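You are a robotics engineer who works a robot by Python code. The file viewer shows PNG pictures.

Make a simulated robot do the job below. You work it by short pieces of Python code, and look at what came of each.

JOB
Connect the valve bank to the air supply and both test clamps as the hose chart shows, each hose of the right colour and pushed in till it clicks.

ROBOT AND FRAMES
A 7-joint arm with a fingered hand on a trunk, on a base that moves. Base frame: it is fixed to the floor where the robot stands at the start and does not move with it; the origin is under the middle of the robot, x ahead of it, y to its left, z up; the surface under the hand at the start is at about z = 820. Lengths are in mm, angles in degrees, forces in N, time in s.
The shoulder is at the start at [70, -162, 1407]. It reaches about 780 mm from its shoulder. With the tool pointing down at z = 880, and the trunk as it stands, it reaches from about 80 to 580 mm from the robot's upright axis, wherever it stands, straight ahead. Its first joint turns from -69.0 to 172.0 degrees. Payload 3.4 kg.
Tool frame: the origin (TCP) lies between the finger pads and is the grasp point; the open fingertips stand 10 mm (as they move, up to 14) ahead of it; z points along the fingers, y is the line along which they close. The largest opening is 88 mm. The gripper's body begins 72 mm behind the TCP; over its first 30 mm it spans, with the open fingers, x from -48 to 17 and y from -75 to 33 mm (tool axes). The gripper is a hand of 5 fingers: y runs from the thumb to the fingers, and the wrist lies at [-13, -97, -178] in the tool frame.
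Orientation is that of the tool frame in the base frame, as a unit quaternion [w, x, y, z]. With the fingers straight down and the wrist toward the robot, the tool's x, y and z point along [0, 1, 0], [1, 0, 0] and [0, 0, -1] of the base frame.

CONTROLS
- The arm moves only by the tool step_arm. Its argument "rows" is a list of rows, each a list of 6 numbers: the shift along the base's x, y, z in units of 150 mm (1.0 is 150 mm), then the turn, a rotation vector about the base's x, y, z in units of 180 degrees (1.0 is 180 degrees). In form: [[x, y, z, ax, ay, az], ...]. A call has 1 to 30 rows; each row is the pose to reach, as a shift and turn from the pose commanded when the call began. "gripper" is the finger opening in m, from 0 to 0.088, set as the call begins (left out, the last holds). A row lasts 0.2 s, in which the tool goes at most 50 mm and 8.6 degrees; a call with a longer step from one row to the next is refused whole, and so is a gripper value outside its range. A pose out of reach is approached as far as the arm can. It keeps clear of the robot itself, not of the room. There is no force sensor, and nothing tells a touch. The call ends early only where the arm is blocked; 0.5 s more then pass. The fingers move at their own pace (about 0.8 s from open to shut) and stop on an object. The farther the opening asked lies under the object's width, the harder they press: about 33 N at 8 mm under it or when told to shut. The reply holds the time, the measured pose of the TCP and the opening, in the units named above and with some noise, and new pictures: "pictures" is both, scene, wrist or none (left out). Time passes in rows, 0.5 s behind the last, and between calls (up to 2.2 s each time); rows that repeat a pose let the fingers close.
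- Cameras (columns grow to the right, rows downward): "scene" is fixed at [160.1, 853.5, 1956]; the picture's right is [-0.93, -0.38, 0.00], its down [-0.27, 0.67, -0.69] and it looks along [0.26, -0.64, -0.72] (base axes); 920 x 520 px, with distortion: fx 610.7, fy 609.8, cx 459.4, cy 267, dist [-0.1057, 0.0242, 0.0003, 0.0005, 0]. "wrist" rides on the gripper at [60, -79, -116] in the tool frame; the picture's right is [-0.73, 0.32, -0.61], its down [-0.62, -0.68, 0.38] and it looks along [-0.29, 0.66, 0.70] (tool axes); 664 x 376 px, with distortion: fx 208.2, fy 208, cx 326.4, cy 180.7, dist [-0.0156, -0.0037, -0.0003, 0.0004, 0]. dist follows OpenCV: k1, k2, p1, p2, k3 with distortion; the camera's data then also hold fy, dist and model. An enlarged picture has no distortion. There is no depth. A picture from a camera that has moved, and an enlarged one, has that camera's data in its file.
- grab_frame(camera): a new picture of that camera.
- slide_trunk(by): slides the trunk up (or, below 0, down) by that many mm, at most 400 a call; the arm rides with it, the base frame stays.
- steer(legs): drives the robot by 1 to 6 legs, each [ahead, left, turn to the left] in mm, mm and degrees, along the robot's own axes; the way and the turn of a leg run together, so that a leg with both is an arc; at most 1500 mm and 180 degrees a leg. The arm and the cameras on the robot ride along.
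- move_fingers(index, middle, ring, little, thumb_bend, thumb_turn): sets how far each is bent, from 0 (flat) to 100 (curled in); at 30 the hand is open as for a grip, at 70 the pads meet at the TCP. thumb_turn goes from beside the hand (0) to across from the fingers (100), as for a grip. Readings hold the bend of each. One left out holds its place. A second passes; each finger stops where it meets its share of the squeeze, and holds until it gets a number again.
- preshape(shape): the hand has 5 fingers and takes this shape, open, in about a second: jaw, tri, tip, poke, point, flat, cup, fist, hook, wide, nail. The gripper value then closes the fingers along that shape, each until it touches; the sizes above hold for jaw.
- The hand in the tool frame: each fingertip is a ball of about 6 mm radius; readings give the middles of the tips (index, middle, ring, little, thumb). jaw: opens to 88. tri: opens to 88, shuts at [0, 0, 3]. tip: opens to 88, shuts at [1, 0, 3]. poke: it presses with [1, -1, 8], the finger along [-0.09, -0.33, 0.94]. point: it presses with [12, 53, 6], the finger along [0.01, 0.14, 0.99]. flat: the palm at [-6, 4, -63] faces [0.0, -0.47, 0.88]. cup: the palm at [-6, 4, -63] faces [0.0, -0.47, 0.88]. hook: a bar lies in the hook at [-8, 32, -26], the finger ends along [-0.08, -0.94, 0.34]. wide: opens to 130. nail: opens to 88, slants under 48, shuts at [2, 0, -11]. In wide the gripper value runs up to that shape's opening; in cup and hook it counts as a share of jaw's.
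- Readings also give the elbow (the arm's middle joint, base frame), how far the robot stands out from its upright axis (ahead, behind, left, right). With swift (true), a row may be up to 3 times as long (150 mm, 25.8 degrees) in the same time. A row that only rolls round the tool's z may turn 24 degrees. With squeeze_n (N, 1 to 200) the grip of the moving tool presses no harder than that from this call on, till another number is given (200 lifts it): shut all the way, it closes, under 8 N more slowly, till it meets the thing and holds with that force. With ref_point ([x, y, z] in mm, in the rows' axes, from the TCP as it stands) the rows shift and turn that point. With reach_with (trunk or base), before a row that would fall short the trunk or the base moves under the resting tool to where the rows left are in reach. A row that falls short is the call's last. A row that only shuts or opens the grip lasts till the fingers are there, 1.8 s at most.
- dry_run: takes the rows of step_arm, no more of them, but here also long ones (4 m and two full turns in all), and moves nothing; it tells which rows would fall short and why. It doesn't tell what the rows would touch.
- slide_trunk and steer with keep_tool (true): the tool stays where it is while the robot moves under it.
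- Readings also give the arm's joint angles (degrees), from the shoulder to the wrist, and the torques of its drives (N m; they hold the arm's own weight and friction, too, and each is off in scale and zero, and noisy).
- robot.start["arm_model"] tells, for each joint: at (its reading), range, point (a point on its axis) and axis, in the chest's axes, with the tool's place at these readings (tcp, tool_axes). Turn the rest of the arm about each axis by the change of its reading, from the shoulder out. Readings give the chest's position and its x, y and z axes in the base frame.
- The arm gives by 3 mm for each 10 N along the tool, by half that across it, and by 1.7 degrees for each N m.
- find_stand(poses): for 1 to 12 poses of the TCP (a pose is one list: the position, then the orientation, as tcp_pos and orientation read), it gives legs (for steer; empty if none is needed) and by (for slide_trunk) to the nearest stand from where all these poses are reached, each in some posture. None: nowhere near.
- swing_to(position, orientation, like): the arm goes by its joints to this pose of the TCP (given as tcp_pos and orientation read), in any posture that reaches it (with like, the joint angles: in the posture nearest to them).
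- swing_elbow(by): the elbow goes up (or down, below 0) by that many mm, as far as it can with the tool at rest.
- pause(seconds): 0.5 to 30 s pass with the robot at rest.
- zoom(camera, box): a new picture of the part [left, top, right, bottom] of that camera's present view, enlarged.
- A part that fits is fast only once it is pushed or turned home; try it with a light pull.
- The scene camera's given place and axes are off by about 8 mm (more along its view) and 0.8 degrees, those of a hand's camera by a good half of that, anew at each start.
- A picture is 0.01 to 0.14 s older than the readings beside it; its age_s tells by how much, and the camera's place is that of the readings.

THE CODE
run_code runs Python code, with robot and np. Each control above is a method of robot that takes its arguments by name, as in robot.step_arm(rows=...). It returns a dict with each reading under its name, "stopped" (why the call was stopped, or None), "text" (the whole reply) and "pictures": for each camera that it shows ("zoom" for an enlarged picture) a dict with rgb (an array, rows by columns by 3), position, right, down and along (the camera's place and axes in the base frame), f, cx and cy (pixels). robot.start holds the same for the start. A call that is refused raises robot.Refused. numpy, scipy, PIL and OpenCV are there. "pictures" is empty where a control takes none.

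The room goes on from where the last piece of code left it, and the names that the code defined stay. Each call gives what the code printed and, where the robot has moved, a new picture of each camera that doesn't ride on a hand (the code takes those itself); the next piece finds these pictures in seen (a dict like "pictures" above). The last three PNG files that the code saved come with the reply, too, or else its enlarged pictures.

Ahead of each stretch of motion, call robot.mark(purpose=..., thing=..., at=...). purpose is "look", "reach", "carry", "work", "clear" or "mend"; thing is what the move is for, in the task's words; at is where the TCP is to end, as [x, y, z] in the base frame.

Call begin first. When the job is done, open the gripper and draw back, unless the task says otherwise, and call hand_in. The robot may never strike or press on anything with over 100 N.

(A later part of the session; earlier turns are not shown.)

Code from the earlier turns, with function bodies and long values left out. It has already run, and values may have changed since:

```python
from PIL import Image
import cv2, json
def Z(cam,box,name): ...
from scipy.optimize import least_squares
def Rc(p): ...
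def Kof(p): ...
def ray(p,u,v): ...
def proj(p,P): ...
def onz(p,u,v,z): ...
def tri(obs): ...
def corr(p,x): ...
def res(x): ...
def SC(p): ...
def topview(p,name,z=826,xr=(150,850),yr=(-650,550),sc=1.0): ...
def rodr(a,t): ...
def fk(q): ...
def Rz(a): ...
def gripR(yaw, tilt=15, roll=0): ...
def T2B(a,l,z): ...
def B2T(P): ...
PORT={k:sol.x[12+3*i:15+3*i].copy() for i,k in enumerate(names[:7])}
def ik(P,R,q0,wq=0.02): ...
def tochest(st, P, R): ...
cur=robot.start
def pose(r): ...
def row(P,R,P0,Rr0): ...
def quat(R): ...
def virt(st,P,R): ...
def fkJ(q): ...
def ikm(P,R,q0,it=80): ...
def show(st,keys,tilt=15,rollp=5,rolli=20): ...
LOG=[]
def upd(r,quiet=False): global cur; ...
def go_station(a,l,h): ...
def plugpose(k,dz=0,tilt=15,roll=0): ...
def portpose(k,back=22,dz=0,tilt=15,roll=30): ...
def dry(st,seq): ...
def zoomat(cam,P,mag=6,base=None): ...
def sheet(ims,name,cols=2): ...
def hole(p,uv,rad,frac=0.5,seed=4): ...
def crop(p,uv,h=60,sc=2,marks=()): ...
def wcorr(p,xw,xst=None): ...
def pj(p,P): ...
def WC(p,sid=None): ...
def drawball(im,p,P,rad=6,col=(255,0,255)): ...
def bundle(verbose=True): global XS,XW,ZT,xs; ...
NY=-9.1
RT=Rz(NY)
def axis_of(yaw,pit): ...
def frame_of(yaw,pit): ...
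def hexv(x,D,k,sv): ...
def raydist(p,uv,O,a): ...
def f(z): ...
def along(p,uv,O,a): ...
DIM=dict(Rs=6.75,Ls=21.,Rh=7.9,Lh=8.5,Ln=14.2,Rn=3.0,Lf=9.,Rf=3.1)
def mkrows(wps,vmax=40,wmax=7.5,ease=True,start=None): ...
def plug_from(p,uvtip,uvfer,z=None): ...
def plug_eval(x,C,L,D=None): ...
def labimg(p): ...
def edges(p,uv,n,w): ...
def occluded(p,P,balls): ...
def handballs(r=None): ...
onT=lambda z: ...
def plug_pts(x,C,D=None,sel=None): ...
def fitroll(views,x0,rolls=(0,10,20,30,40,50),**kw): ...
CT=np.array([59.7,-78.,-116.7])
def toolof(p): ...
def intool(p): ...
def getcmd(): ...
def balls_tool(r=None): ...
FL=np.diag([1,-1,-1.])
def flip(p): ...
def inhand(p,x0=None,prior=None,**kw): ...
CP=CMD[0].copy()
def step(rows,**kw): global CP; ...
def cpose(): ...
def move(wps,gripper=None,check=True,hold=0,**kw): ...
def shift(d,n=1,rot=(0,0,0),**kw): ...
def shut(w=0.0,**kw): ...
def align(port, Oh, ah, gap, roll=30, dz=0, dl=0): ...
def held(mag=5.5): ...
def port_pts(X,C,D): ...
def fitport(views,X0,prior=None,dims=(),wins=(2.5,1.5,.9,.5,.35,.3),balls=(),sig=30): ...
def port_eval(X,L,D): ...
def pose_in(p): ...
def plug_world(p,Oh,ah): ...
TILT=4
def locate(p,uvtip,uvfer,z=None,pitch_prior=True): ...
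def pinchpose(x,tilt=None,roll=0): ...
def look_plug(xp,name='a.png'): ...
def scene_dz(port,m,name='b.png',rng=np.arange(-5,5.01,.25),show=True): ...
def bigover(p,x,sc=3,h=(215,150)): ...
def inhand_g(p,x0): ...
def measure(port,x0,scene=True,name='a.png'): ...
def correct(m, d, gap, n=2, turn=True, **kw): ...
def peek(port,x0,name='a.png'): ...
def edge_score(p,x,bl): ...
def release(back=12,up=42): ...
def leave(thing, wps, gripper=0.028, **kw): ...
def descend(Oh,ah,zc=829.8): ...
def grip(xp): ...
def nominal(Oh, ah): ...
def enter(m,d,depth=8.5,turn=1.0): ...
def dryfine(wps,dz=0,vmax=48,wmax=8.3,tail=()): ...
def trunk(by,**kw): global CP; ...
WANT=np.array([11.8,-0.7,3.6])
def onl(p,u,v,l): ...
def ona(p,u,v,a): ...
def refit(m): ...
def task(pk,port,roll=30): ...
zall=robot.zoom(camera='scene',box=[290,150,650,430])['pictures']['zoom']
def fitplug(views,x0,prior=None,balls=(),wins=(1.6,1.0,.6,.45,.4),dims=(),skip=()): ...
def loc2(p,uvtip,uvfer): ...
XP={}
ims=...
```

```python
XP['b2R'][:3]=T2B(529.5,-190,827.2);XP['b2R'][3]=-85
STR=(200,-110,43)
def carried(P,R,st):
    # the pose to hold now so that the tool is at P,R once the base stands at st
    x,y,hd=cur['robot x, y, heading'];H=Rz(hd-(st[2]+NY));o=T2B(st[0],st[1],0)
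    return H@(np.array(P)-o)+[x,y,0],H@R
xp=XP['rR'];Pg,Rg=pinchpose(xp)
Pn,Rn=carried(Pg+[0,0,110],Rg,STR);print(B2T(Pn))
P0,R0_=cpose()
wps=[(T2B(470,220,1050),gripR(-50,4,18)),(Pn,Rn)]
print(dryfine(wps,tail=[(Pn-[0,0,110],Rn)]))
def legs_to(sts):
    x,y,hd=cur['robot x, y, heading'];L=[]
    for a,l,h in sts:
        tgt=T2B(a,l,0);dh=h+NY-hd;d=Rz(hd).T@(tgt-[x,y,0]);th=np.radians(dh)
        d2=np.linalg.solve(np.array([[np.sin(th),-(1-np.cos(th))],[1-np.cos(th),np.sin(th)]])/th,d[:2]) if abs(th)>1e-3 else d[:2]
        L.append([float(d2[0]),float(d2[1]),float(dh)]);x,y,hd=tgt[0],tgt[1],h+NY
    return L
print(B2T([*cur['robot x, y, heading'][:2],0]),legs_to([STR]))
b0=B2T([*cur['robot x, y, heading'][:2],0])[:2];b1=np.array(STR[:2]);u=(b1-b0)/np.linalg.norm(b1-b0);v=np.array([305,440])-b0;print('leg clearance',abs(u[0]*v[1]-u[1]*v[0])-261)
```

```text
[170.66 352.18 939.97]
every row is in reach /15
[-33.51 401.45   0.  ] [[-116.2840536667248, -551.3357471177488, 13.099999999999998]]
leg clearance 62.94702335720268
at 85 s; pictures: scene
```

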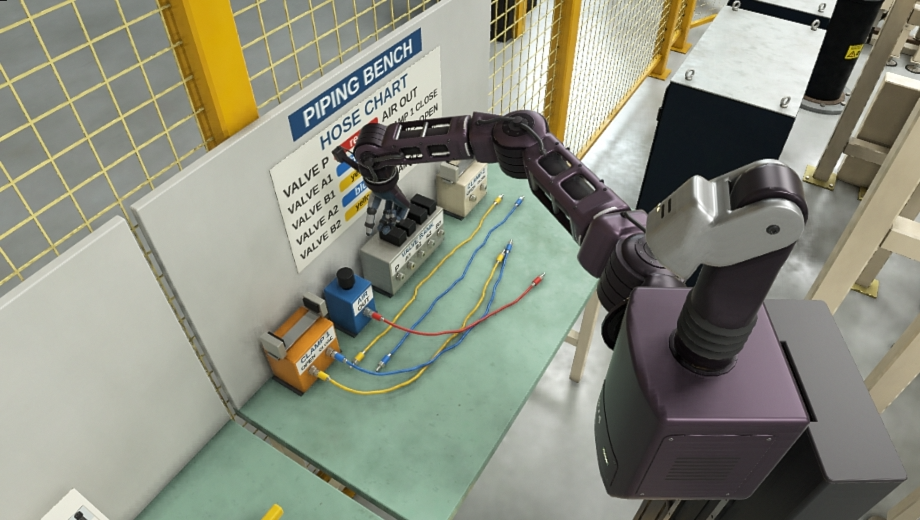

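```python
def steer(legs,**kw):
    global CP
    r=upd(robot.steer(legs=legs,**kw));CP=getcmd()[0]
    if r['stopped'] or 'bump' in r['text']: print(r['text'])
    return r
r=move(wps,vmax=45,wmax=8)
if r is not None:
    steer(legs_to([STR]))
    print(B2T([*cur['robot x, y, heading'][:2],0]),B2T(CP))
    WF=robot.grab_frame(camera='wrist')['pictures']['wrist']
    Image.fromarray(WF['rgb']).resize((1328,752),Image.LANCZOS).save('w0.png')
```

```text
t 89.8 stop None tcpT [172.49 353.33 940.2 ] w 27.3 q [  60.   58. -124.  127. -104.   38.  115.] base [30.4, 401.7, 20.8] chestz 1376.8
  rows 16 err [1.83 1.15 0.23] [0.23 0.07 0.05]
t 93.5 stop None tcpT [ 406.74 -105.7   940.3 ] w 27.3 q [  60.   58. -124.  127. -104.   38.  115.] base [178.8, -142.9, 34.5] chestz 1376.9
[ 199.15 -112.82    0.  ] [ 407.57 -106.91  940.94]
at 94 s; pictures: scene, w0.png
```

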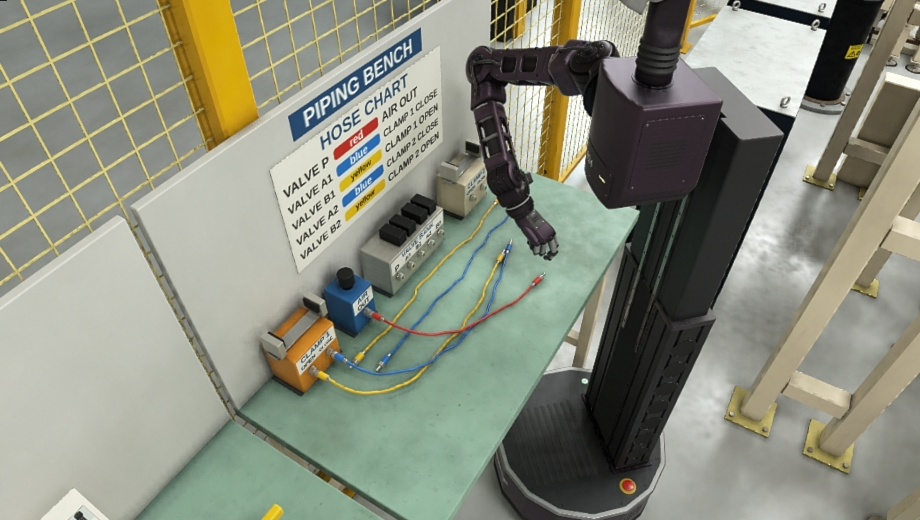

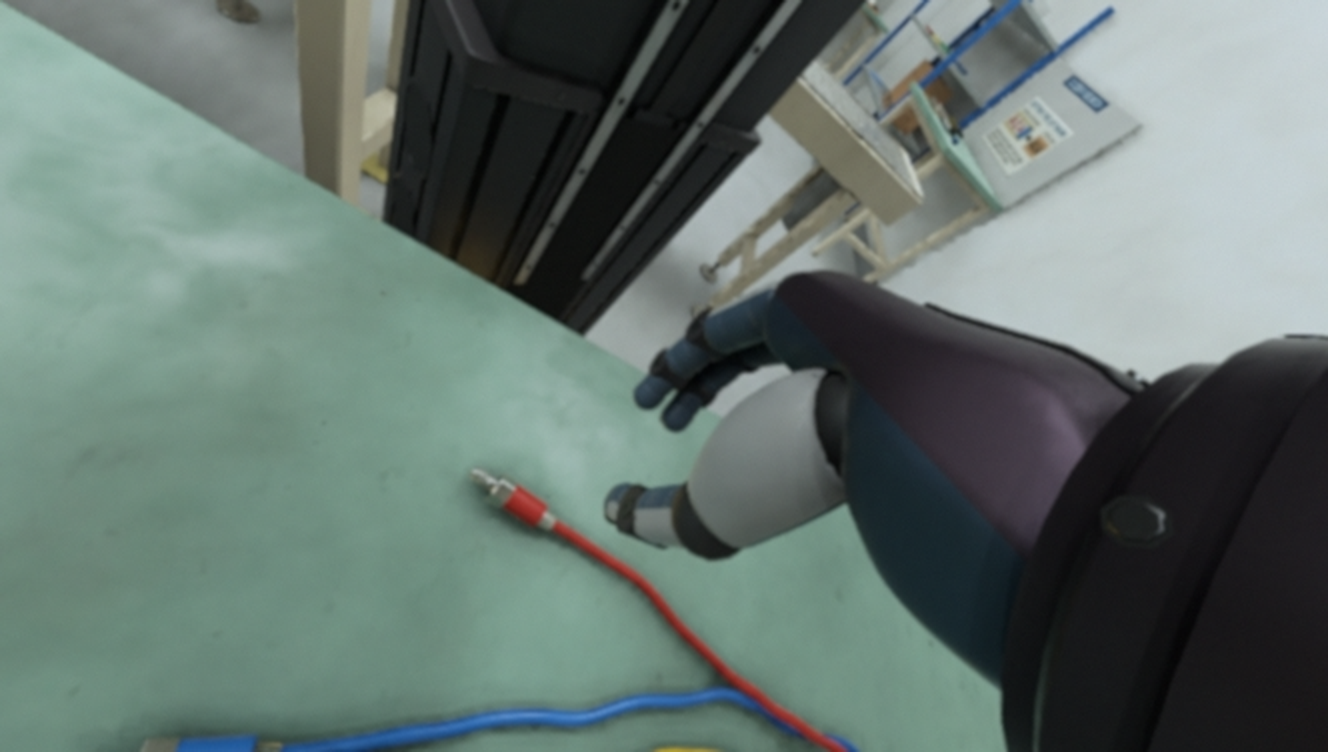

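```python
def locw(xp,wins=(4,2.5,1.5,1,.6,.45)):
    pw=zoomat('wrist',xp[:3]);o=fitroll([WC(pw)],xp,prior=onT,balls=handballs(),wins=wins,rolls=(0,20,40));print('wrist',B2T(o[0][:3]),o[0][3:],'cost',round(o[2],1));return o
def locs(xp,wins=(4,2.5,1.5,1,.6,.45)):
    ps=zoomat('scene',xp[:3]);o=fitroll([SC(ps)],xp,prior=onT,wins=wins,rolls=(0,20,40));print('scene',B2T(o[0][:3]),o[0][3:],'cost',round(o[2],1));return o
o1=locw(xp);o2=locs(xp);sheet(o1[4]+o2[4],'b.png',2)
xp=o1[0];Pg,Rg=pinchpose(xp)
print(dry(None,[(Pg+[0,0,20],Rg),(Pg,Rg),(Pg+[0,0,40],Rg),(T2B(470,-40,900),gripR(-65,4,10)),(T2B(560,70,895),gripR(-20,4,26)),(T2B(664,82,877),gripR(-9,4,30))]))
if np.linalg.norm(o1[0][:3]-o2[0][:3])<5:
    r=move([(Pg+[0,0,20],Rg)],vmax=30)
    o,Oh,ah=look_plug(xp);print(cur['fingertips'])
```

```text
wrist [ 410.06 -123.32  827.19] [-110.34    0.1    31.62] cost 20.4
scene [ 408.76 -123.69  827.2 ] [-108.79    0.14   -9.01] cost 24.5
every row is in reach
t 95.0 stop None tcpT [ 410.42 -111.59  851.  ] w 27.3 q [  49.   50. -124.  107.  -97.   27.  102.] base [178.8, -142.9, 34.5] chestz 1378.6
  rows 4 err [-1.3  -0.2   1.05] [ 0.35 -0.13 -0.12]
in tool: origin [ 9.99  1.64 27.18] tip [32.95  1.75 28.39] yaw/pitch/roll [-0.28 -3.02 43.22] cost 16.7 sd [0.15 0.19 0.35 0.26 0.41 2.21]
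  world [ 407.82 -121.64  825.25] axis [-0.35 -0.94  0.01] by cmd [ 407.86 -122.55  823.47]
[[8.2, 20.1, 2.7], [-7.6, 20.4, 3.3], [-20.8, -5.6, -47.0], [-30.4, -6.7, -52.0], [-0.3, -21.1, 2.5]]
at 95 s; pictures: scene, b.png, a.png
```

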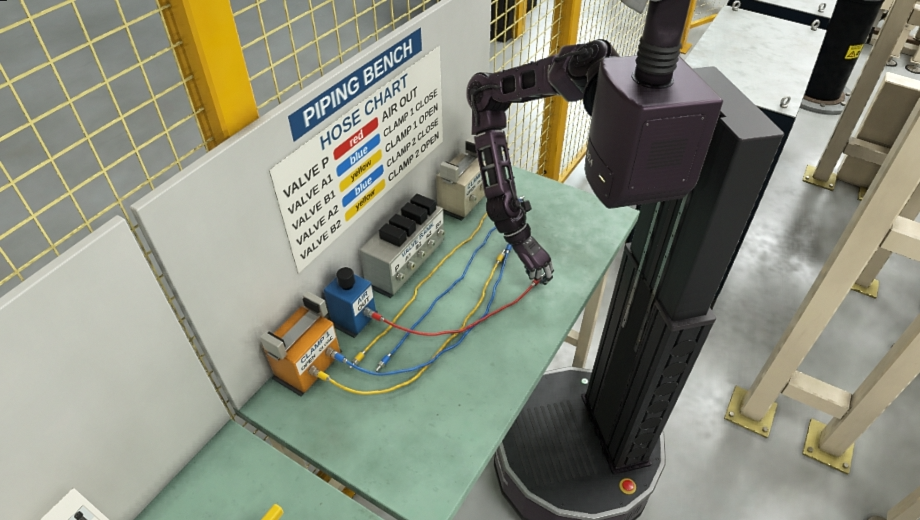

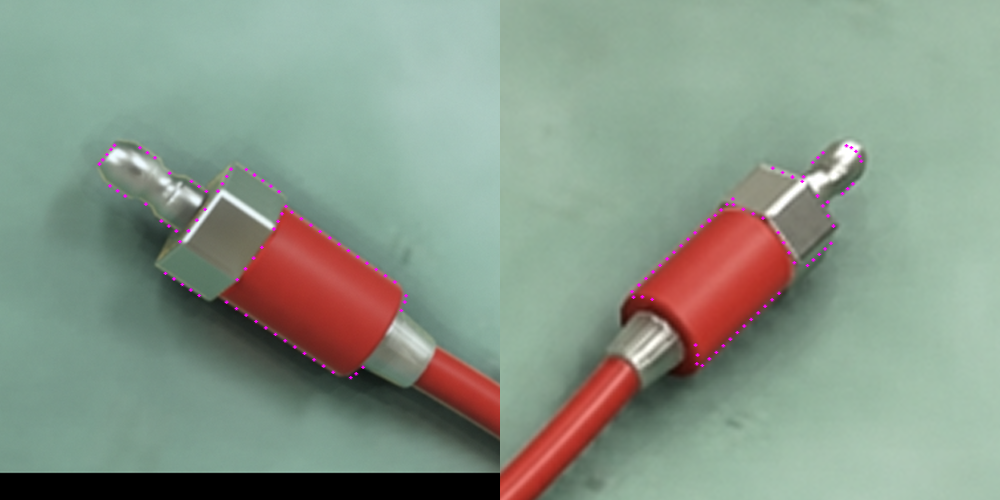

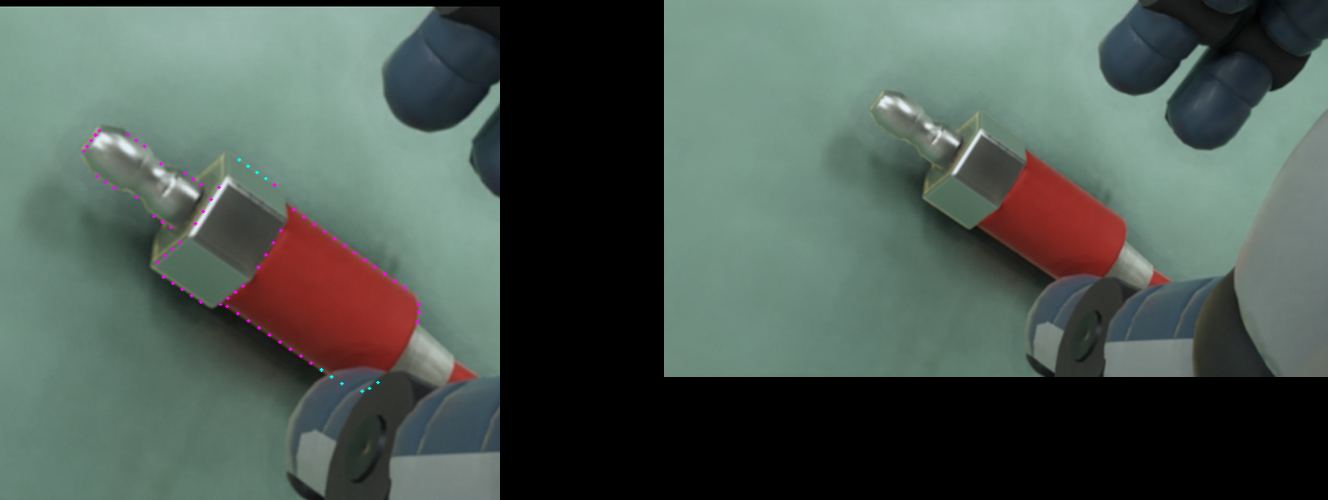

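```python
def descend(Oh,ah,zc=828.6,zp=826.2):
    P,R=pose(cur);los=R@(Oh-CT);los/=np.linalg.norm(los);v=R@Oh;zt=(CP[2]+P[2])/2
    v=v+los*(zp-(zt+v[2]))/los[2]
    d=v-R@WANT;d[2]=zc-CP[2];print('down by',B2T(d))
    rows=[list(np.r_[d[:2]*f,d[2]*g]/150)+[0,0,0] for f,g in((.7,.4),(1,.8),(1,1))]
    r=step(rows);print(r['joint torques']);return r
print(cur['joint torques']);descend(Oh,ah)
xp[5]=35
o,Oh,ah=grip(xp);print(nominal(Oh,ah))
```

```text
[5.51, 4.63, 1.21, 3.65, 0.19, 0.03, -0.03]
down by [ -1.17  -0.06 -21.35]
t 96.1 stop None tcpT [ 409.59 -110.21  831.1 ] w 27.4 q [  46.   48. -123.  102.  -92.   25.   97.] base [178.8, -142.9, 34.5] chestz 1378.7
[4.43, 4.69, 1.11, 1.98, -0.08, -0.08, -0.09]
t 96.9 stop None tcpT [ 409.5  -110.32  831.  ] w 15.5 q [  46.   48. -123.  102.  -92.   25.   97.] base [178.8, -142.9, 34.5] chestz 1378.6
[64.0, 63.0, 95.0, 96.0, 63.0, 100.0] [[8.3, 11.8, 2.6], [-7.2, 14.5, 2.6], [-20.8, -5.6, -47.0], [-30.4, -6.7, -52.0], [0.6, -14.0, 2.1]]
in hand: origin [12.96 -0.79  3.34] tip [35.95 -1.2   3.51] yaw/pitch/roll [ 1.04 -0.4  45.86] cost 7.5 at pinch [ 0.   -0.55  3.25] tips z [2.6 2.6 2.1]
[12.99 -0.85  3.25]
at 97 s; pictures: scene, a.png
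```

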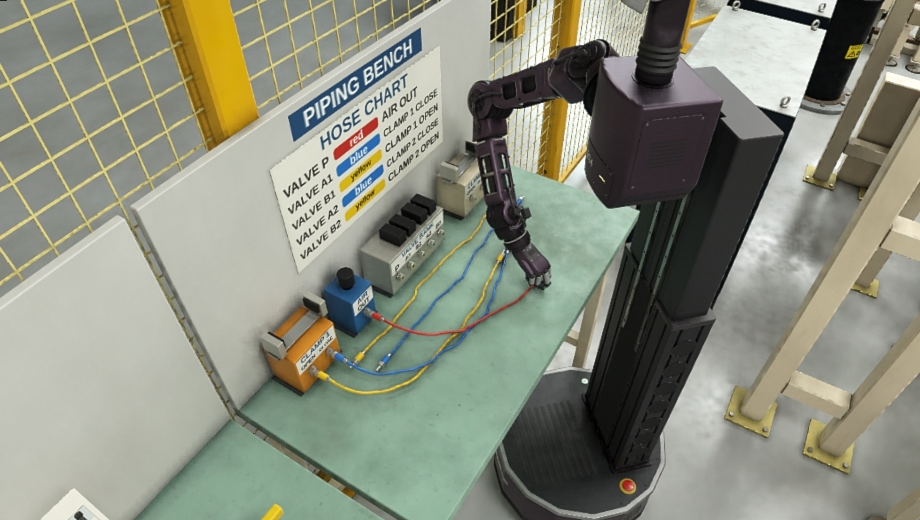

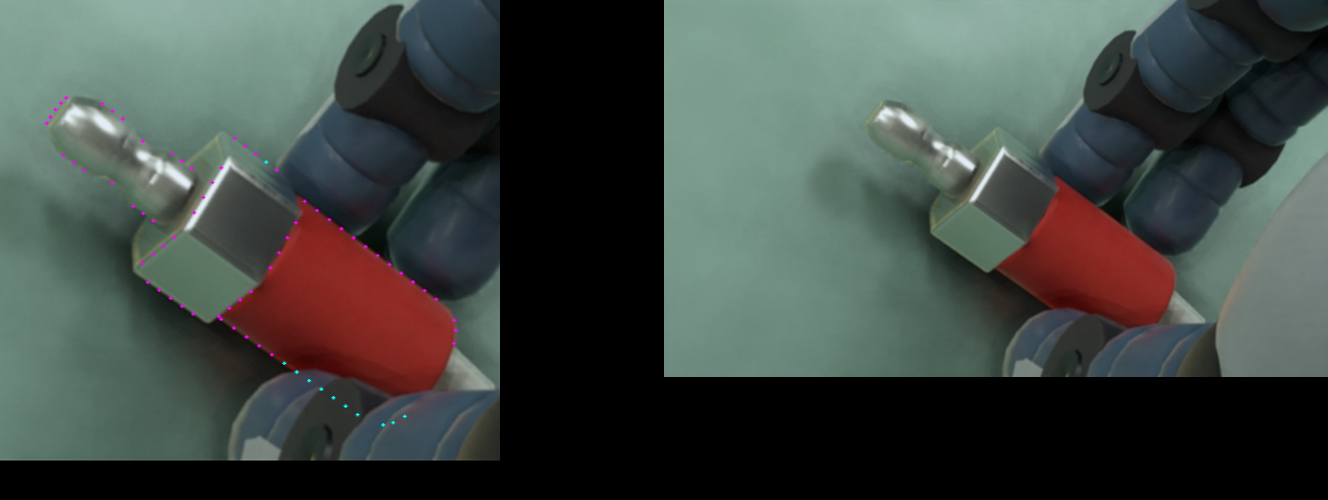

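```python
step([[0,0,1.8/150,0,0,0]]*2,gripper=0.0,squeeze_n=12);print(cur['fingertips'],cur['joint torques'])
pw=held();o,Oh,ah=inhand_g(pw,o[0]);sheet(o[4]+[pw],'a.png',2)
```

```text
t 98.3 stop None tcpT [ 409.12 -111.7   830.8 ] w 6.9 q [  46.   48. -123.  102.  -93.   26.   98.] base [178.8, -142.9, 34.5] chestz 1378.6
[[6.0, 8.3, 3.6], [-8.2, 9.8, 4.4], [-20.0, -4.9, -51.8], [-29.8, -7.1, -57.6], [-1.8, -12.0, 3.9]] [5.59, 4.18, 1.56, 3.09, 0.17, 0.01, -0.11]
in hand: origin [13.29 -2.57  2.41] tip [36.22 -4.37  2.84] yaw/pitch/roll [ 4.48 -1.05 52.32] cost 9.5 at pinch [ 0.   -1.53  2.17] tips z [3.6 4.4 3.9]
at 98 s; pictures: scene, a.png
```

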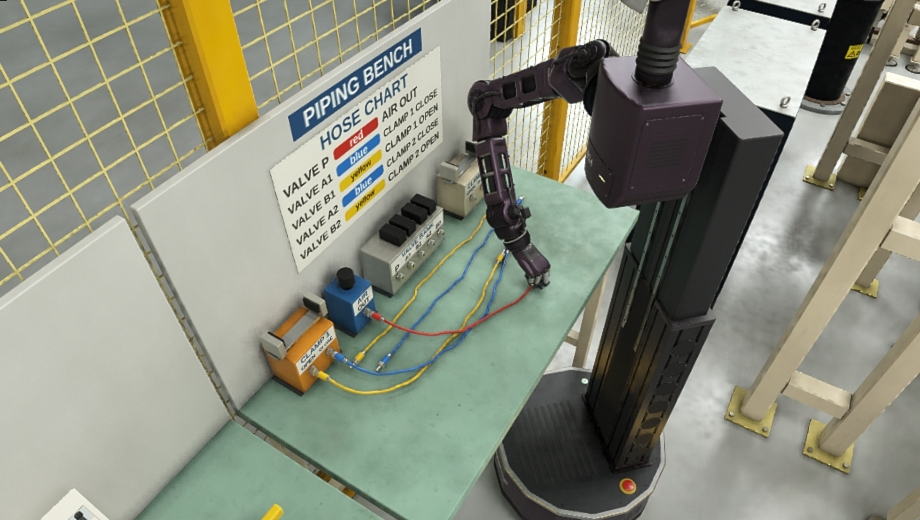

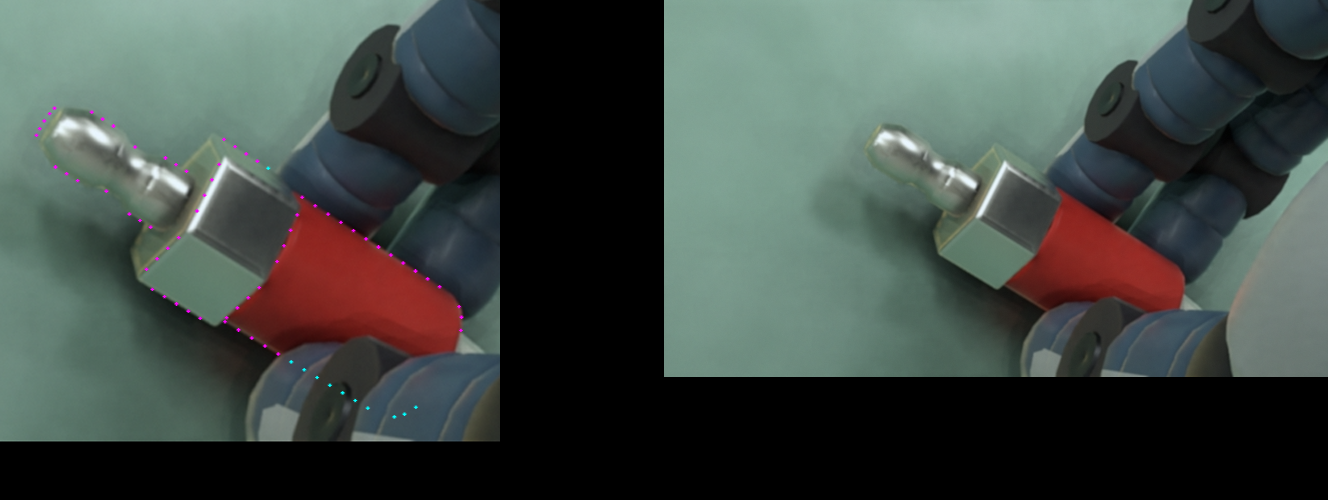

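```python
Oh=np.array([12.6,-2.0,3.4]);ah=FL@axis_of(4.2,-3)
robot.mark(purpose='carry',thing='red hose, plug for VALVE P',at=[float(c) for c in align('P',Oh,ah,0)[0]])
P0,R0_=cpose();Pa,Ra=align('P',Oh,ah,10)
wps=[(P0+T2B(0,2,24),R0_,14),(T2B(455,-50,890),gripR(-72,TILT,8)),(T2B(525,40,892),gripR(-38,TILT,18)),(T2B(585,78,883),gripR(-17,TILT,28)),(Pa,Ra,20)]
r=move(wps);print(r['fingertips'])
o[0][:5]=np.r_[FL@Oh,4.2,-3]
m=measure('P',o[0])
```

```text
t 103.5 stop None tcpT [627.39  82.87 876.8 ] w 7.2 q [  70.   31. -124.   83. -104.   52.   22.] base [178.8, -142.9, 34.5] chestz 1376.5
  rows 19 err [ 0.08  0.4  -0.54] [ 0.39 -0.15  0.04]
[[7.6, 7.4, 4.1], [-6.7, 9.9, 3.4], [-20.7, -4.0, -55.2], [-31.3, -5.1, -58.8], [0.1, -11.9, 1.6]]
in hand: origin [13.46 -3.5   2.37] tip [36.25 -6.59  2.09] yaw/pitch/roll [ 7.72  0.71 53.17] cost 15.8 at pinch [ 0.   -1.68  2.54] tips z [4.1 3.4 1.6]
wrist: port [672.91  84.56 875.15] cost 8.4 | tip-port [-8.49  2.18  4.12] known height [-8.52  2.18  3.77] yaw,pitch [1.12 5.09]
scene: tip nearer to the wrist camera by -1.75 -> tip-port [-8.7   2.18  2.03] score 3.19 1.65
at 103 s; pictures: scene, a.png
```

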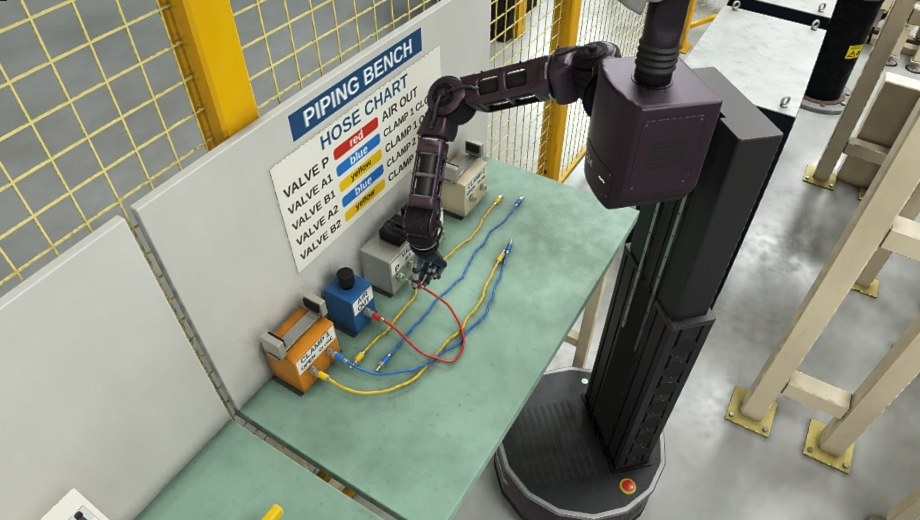

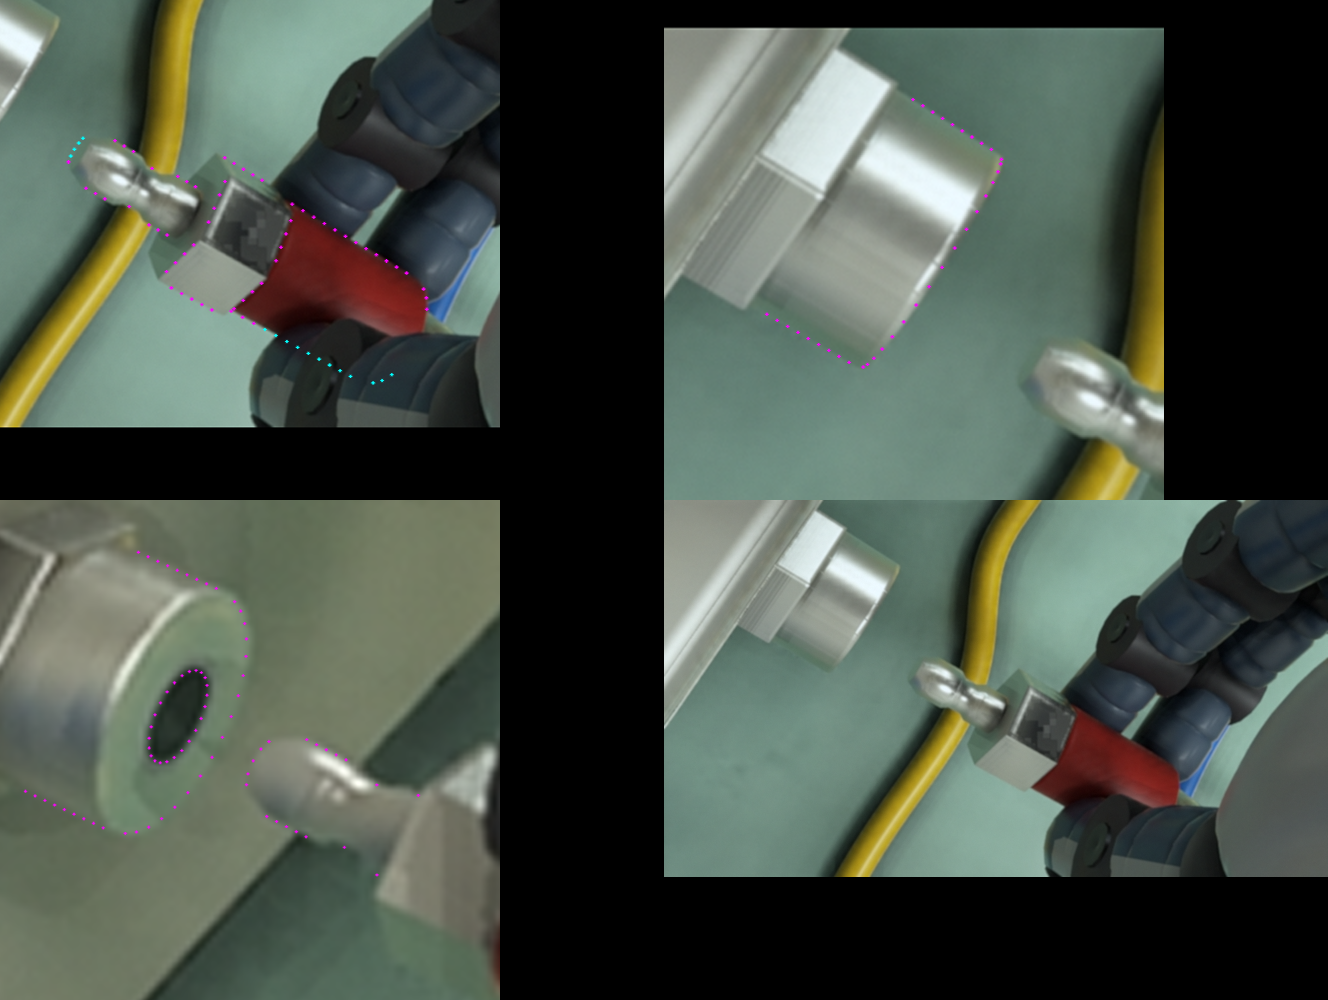

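```python
m=refit(m)
robot.mark(purpose='work',thing='red hose into VALVE P',at=[float(c) for c in CP+T2B(23,0,0)])
print(cur['joint torques'])
d=m['ds'].copy()
enter(m,d+T2B(-0.4,0,0),turn=0.7)
xh=peek('P',m['o'][0])
```

```text
refit [12.91 -2.74  3.53] [ 7.44  0.01 51.33] cost 13.9 at pinch [ 0.   -1.06  3.54] tip-port [-9.04  2.21  2.09] yaw,pitch [1.22 4.35]
[11.6, 1.88, 3.12, 1.48, 0.0, 0.13, -0.07]
side shift [ 9.09 -1.64 -0.11] turn [ 0.48  3.   -0.85]
t 104.7 stop None tcpT [642.88  80.39 877.  ] w 7.3 q [  70.   32. -122.   78.  -97.   53.   12.] base [178.7, -142.9, 34.5] chestz 1376.9
[[6.9, 8.3, 3.8], [-6.7, 9.9, 3.4], [-1.1, -12.5, 2.5]] [12.98, 3.53, 3.53, -0.94, -0.44, 0.1, -0.03] cmd [644.89  80.82 877.23] cam [642.94  81.72 877.04]
in hand [12.5  -2.96  3.23] [ 7.22 -0.92 52.87] cost 18.6 hex front - port [-8.45  0.05 -0.25] yaw,pitch [1.01 0.44]
at 105 s; pictures: scene, a.png
```

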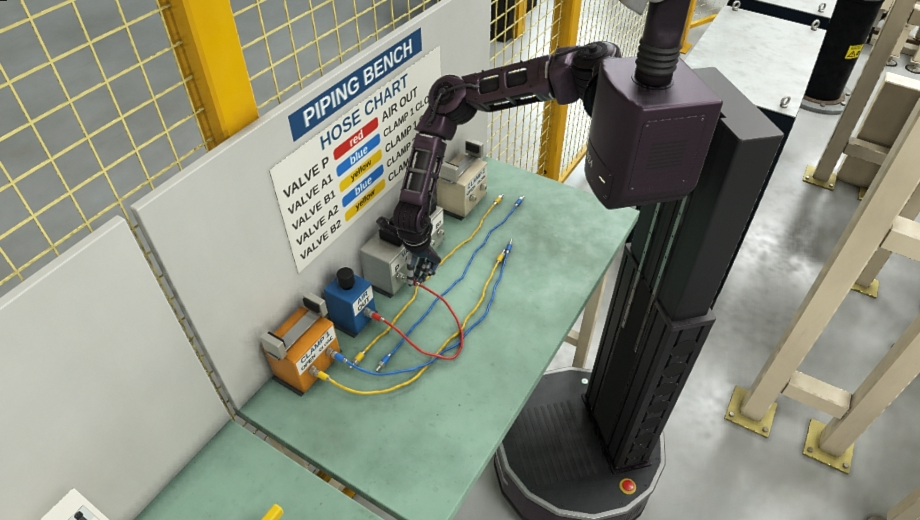

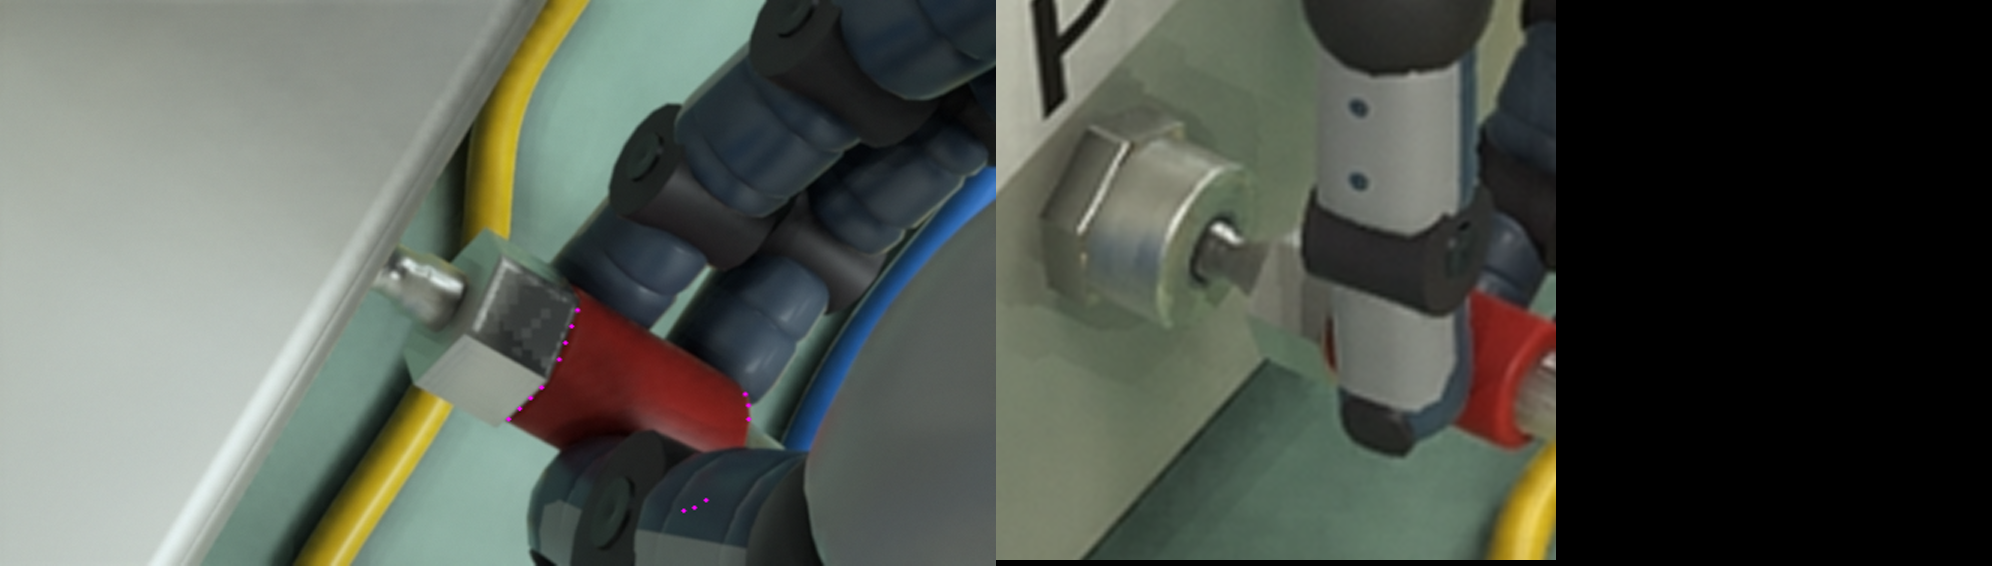

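```python
def look2(port,name='a.png'):
    P,R=pose(cur);pw=zoomat('wrist',P+R@np.array([15,0,6.]),mag=5);ps=zoomat('scene',PORT[port])
    F=np.array(cur['fingertips']);print(F[[0,1,4]].tolist(),cur['joint torques'],'cmd',B2T(CP),'cam',B2T(toolof(pw)[0]))
    S=SC(ps);Xs=PORT[port];c=pj(S,Xs-RT[:,0]*14);im=crop(ps,c,70,5)
    # where the sleeve's rear rim would be if the plug is home
    t=np.linspace(0,2*np.pi,30)[:,None]
    for sv,rad in((30,6.7),(0,3.4)):
        for uv in pj(S,Xs-RT[:,0]*sv+rad*(np.cos(t)*RT[:,1]+np.sin(t)*RT[:,2])):
            u=(uv-c+70)*5;cv2.circle(im,(int(u[0]*8),int(u[1]*8)),8,(255,0,255),-1,cv2.LINE_AA,3)
    sheet([cv2.resize(pw['rgb'],None,fx=1.2,fy=1.2,interpolation=cv2.INTER_CUBIC),im],name,2)
def force(t0):
    q=np.array(cur['joint angles']);p,R,PP,J=fkJ(q);Jv=J[:3]*180/np.pi/1000;H=np.array(cur['chest axes']).T
    dt=np.array(cur['joint torques'])-t0;w=np.array([.4,.4,.5,1,1.5,1.5,1.5])
    F=np.linalg.lstsq(Jv.T*w[:,None],dt*w,rcond=None)[0];print('force on the work (a,l,z)',B2T(H@F).round(1))
T0q=np.array(LOG[-2]['joint torques']);force(T0q)
shift(T2B(18.5,0,0),5,squeeze_n=27,gripper=0.0)
look2('P');force(T0q)
```

```text
force on the work (a,l,z) [ 5.2  0.8 -1.4]
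t 106.0 stop None tcpT [653.81  80.42 877.4 ] w 5.0 q [  69.   32. -120.   74.  -94.   53.    7.] base [178.6, -142.9, 34.6] chestz 1375.8
[[6.9, 8.3, 3.8], [-7.6, 10.7, 2.6], [-3.5, -10.8, 1.8]] [18.04, 7.13, 3.76, -5.63, -2.23, 0.0, 0.29] cmd [663.39  80.82 877.23] cam [655.41  83.02 878.31]
force on the work (a,l,z) [17.1  1.4 -0.2]
at 106 s; pictures: scene, a.png
```

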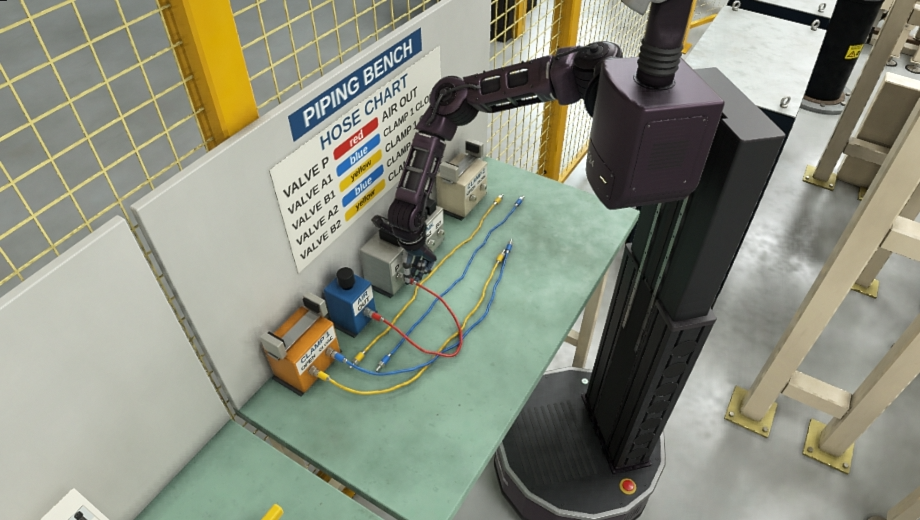

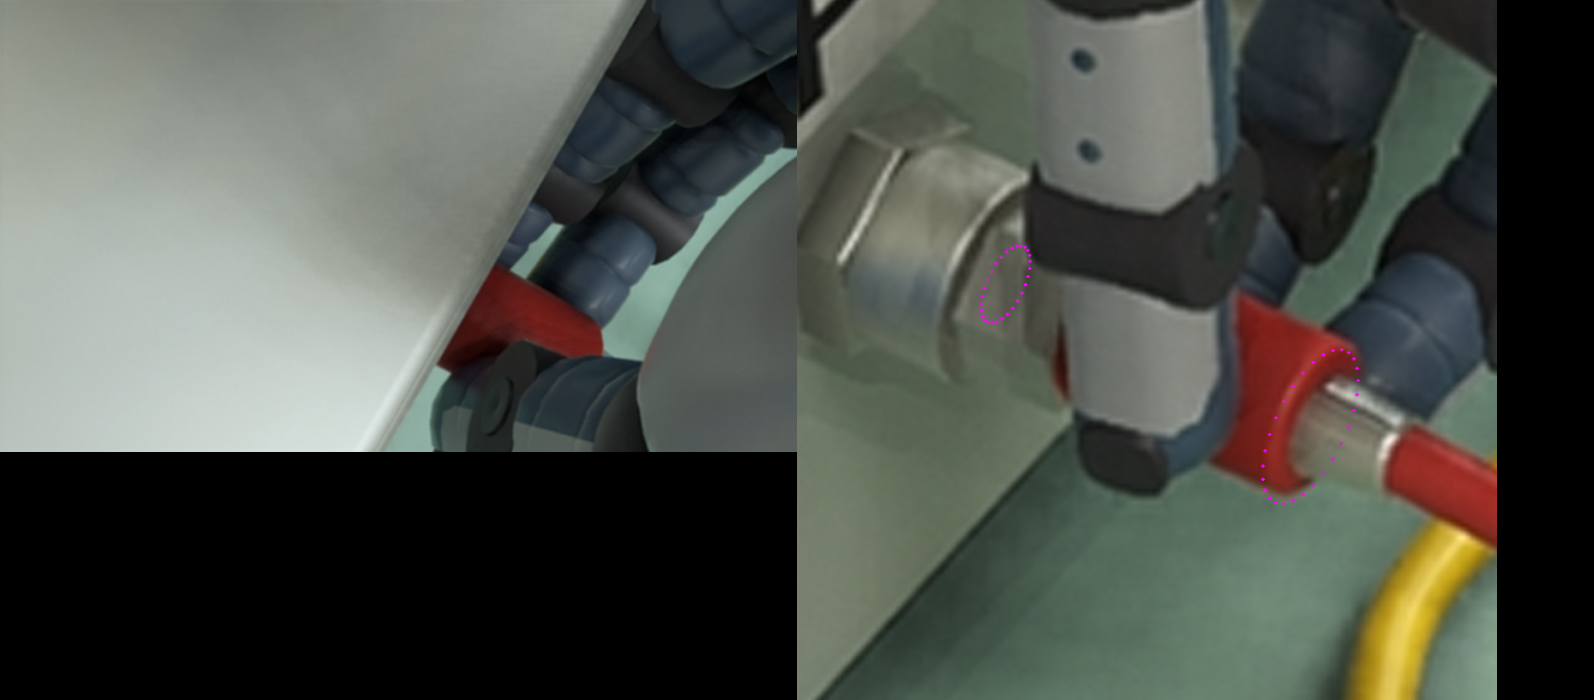

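```python
shift(T2B(-16,0,0),3)
look2('P');force(T0q)
o=locs(np.r_[T2B(532,-190,827.2),-85,0,0]);XP['b2R']=o[0]
ps=zoomat('scene',T2B(530,-165,827));sheet([o[4][0],ps],'b.png',2)
```

```text
t 107.1 stop None tcpT [649.41  81.94 878.1 ] w 4.2 q [  70.   32. -121.   77.  -97.   53.   12.] base [179.0, -142.9, 34.5] chestz 1376.6
[[8.2, 7.6, 4.1], [-8.1, 8.1, 3.4], [0.5, -10.8, 2.0]] [10.32, 0.57, 2.93, 2.9, 0.58, 0.12, -0.16] cmd [647.39  80.82 877.23] cam [649.13  82.42 877.77]
force on the work (a,l,z) [-3.6 -0.3  0.1]
scene [ 528.68 -190.27  827.2 ] [-83.97   0.13 -15.63] cost 13.8
at 107 s; pictures: scene, a.png, b.png
```

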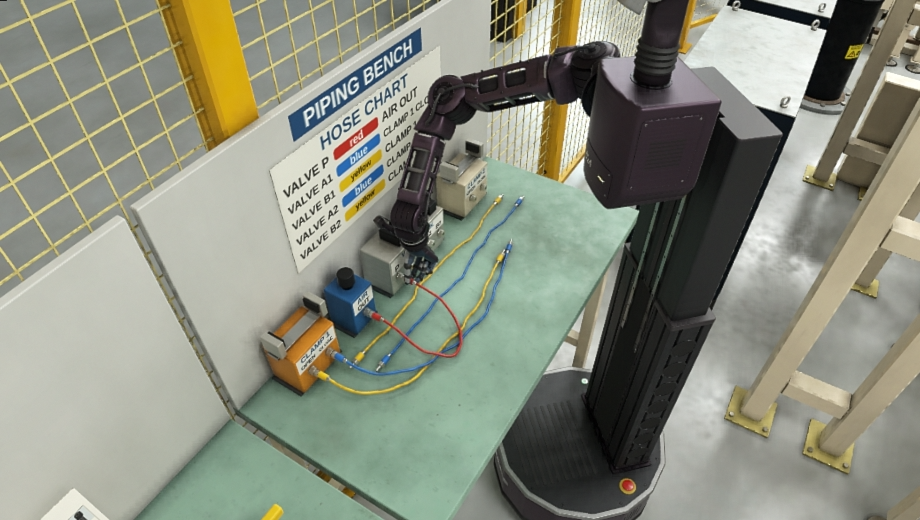

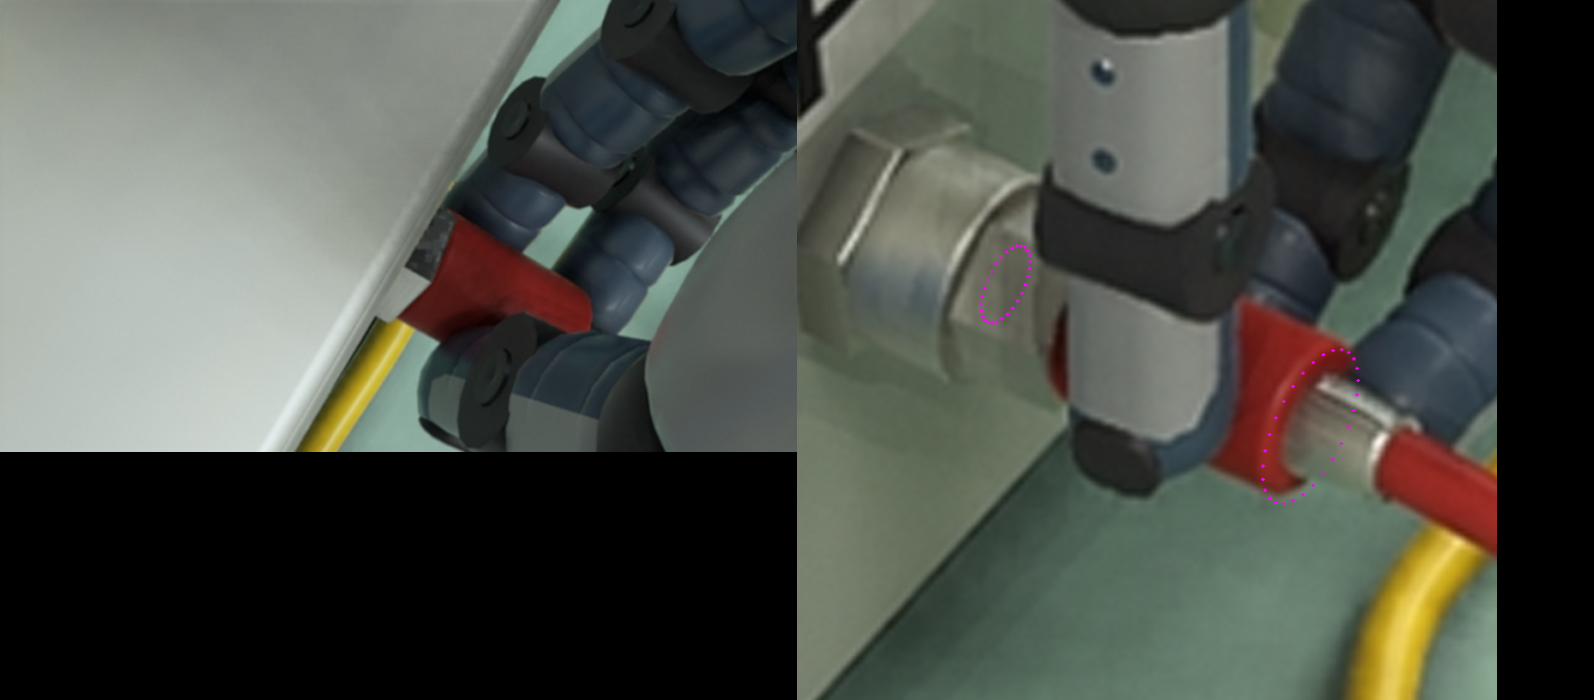

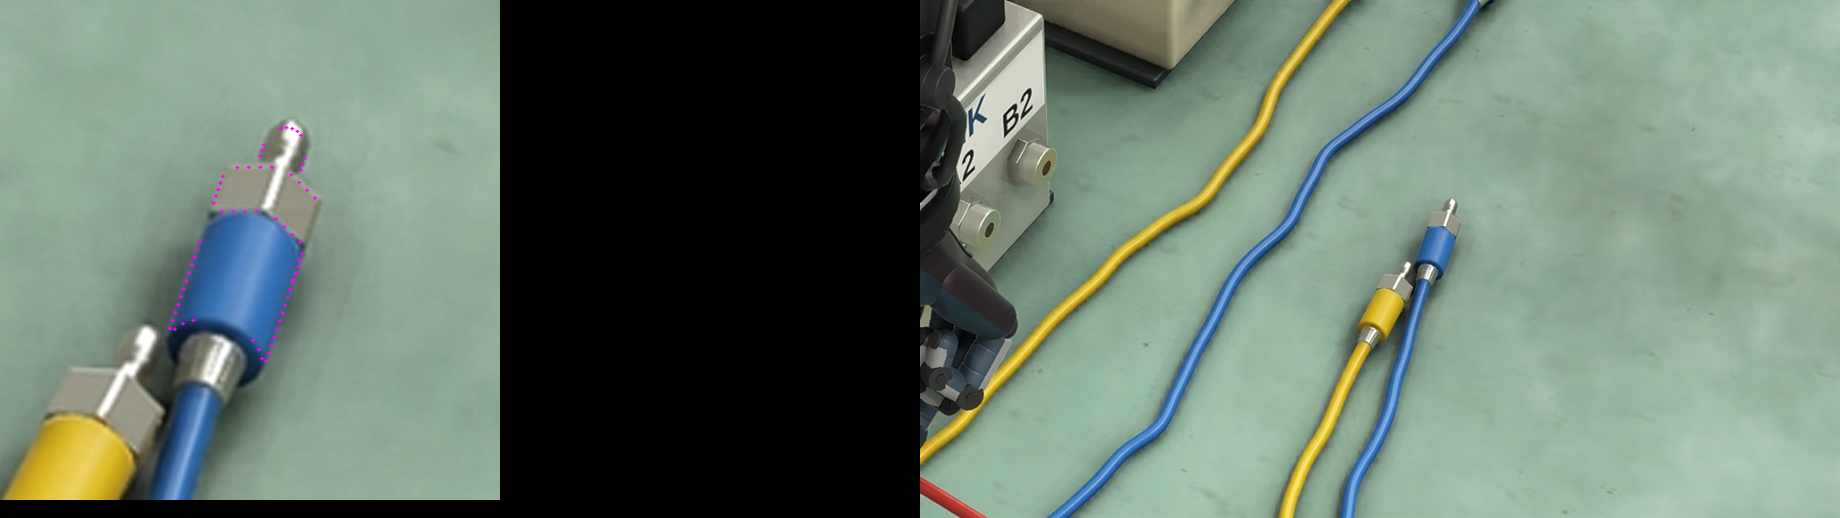

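```python
xp=XP['b2R'];Pg,Rg=pinchpose(xp)
wps=[(T2B(580,-40,920),gripR(-40,TILT,16)),(Pg+T2B(5,25,60),gripR(xp[3]+8,TILT,2)),(Pg+[0,0,20],Rg)]
print(dryfine(wps,tail=[(Pg,Rg),(Pg+[0,0,40],Rg),(T2B(530,-50,895),gripR(-45,4,15)),(T2B(664,37,877),gripR(-9,4,30))]))
if leave('red hose at VALVE P',wps):
    robot.mark(purpose='reach',thing='blue hose, plug for VALVE A1',at=[float(c) for c in Pg])
    r=move(wps)
    o,Oh,ah=look_plug(xp);print(cur['fingertips'])
    Image.fromarray(zoomat('scene',PORT['P']-RT[:,0]*15)['rgb']).save('b.png')
```

```text
every row is in reach /14
t 108.6 stop None tcpT [634.13  59.75 913.4 ] w 30.2 q [  74.   38. -122.   91. -101.   55.   19.] base [178.7, -142.9, 34.5] chestz 1375.3
t 111.8 stop None tcpT [ 524.52 -180.31  850.3 ] w 30.1 q [  52.   57. -120.   94.  -80.   50.   55.] base [178.8, -142.9, 34.5] chestz 1377.5
  rows 12 err [-0.35 -1.46  0.33] [ 0.02 -0.03  0.06]
in tool: origin [ 8.53  1.54 25.04] tip [31.5   2.09 26.27] yaw/pitch/roll [-1.37 -3.07 41.22] cost 13.1 sd [0.17 0.21 0.39 0.28 0.44 2.16]
  world [ 527.77 -190.89  825.04] axis [ 0.08 -1.    0.02] by cmd [ 526.1  -189.14  825.58]
[[7.6, 20.0, 3.1], [-7.4, 20.1, 3.6], [-20.8, -5.6, -46.8], [-29.5, -6.8, -51.8], [0.6, -21.0, 1.8]]
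at 112 s; pictures: scene, a.png, b.png
```

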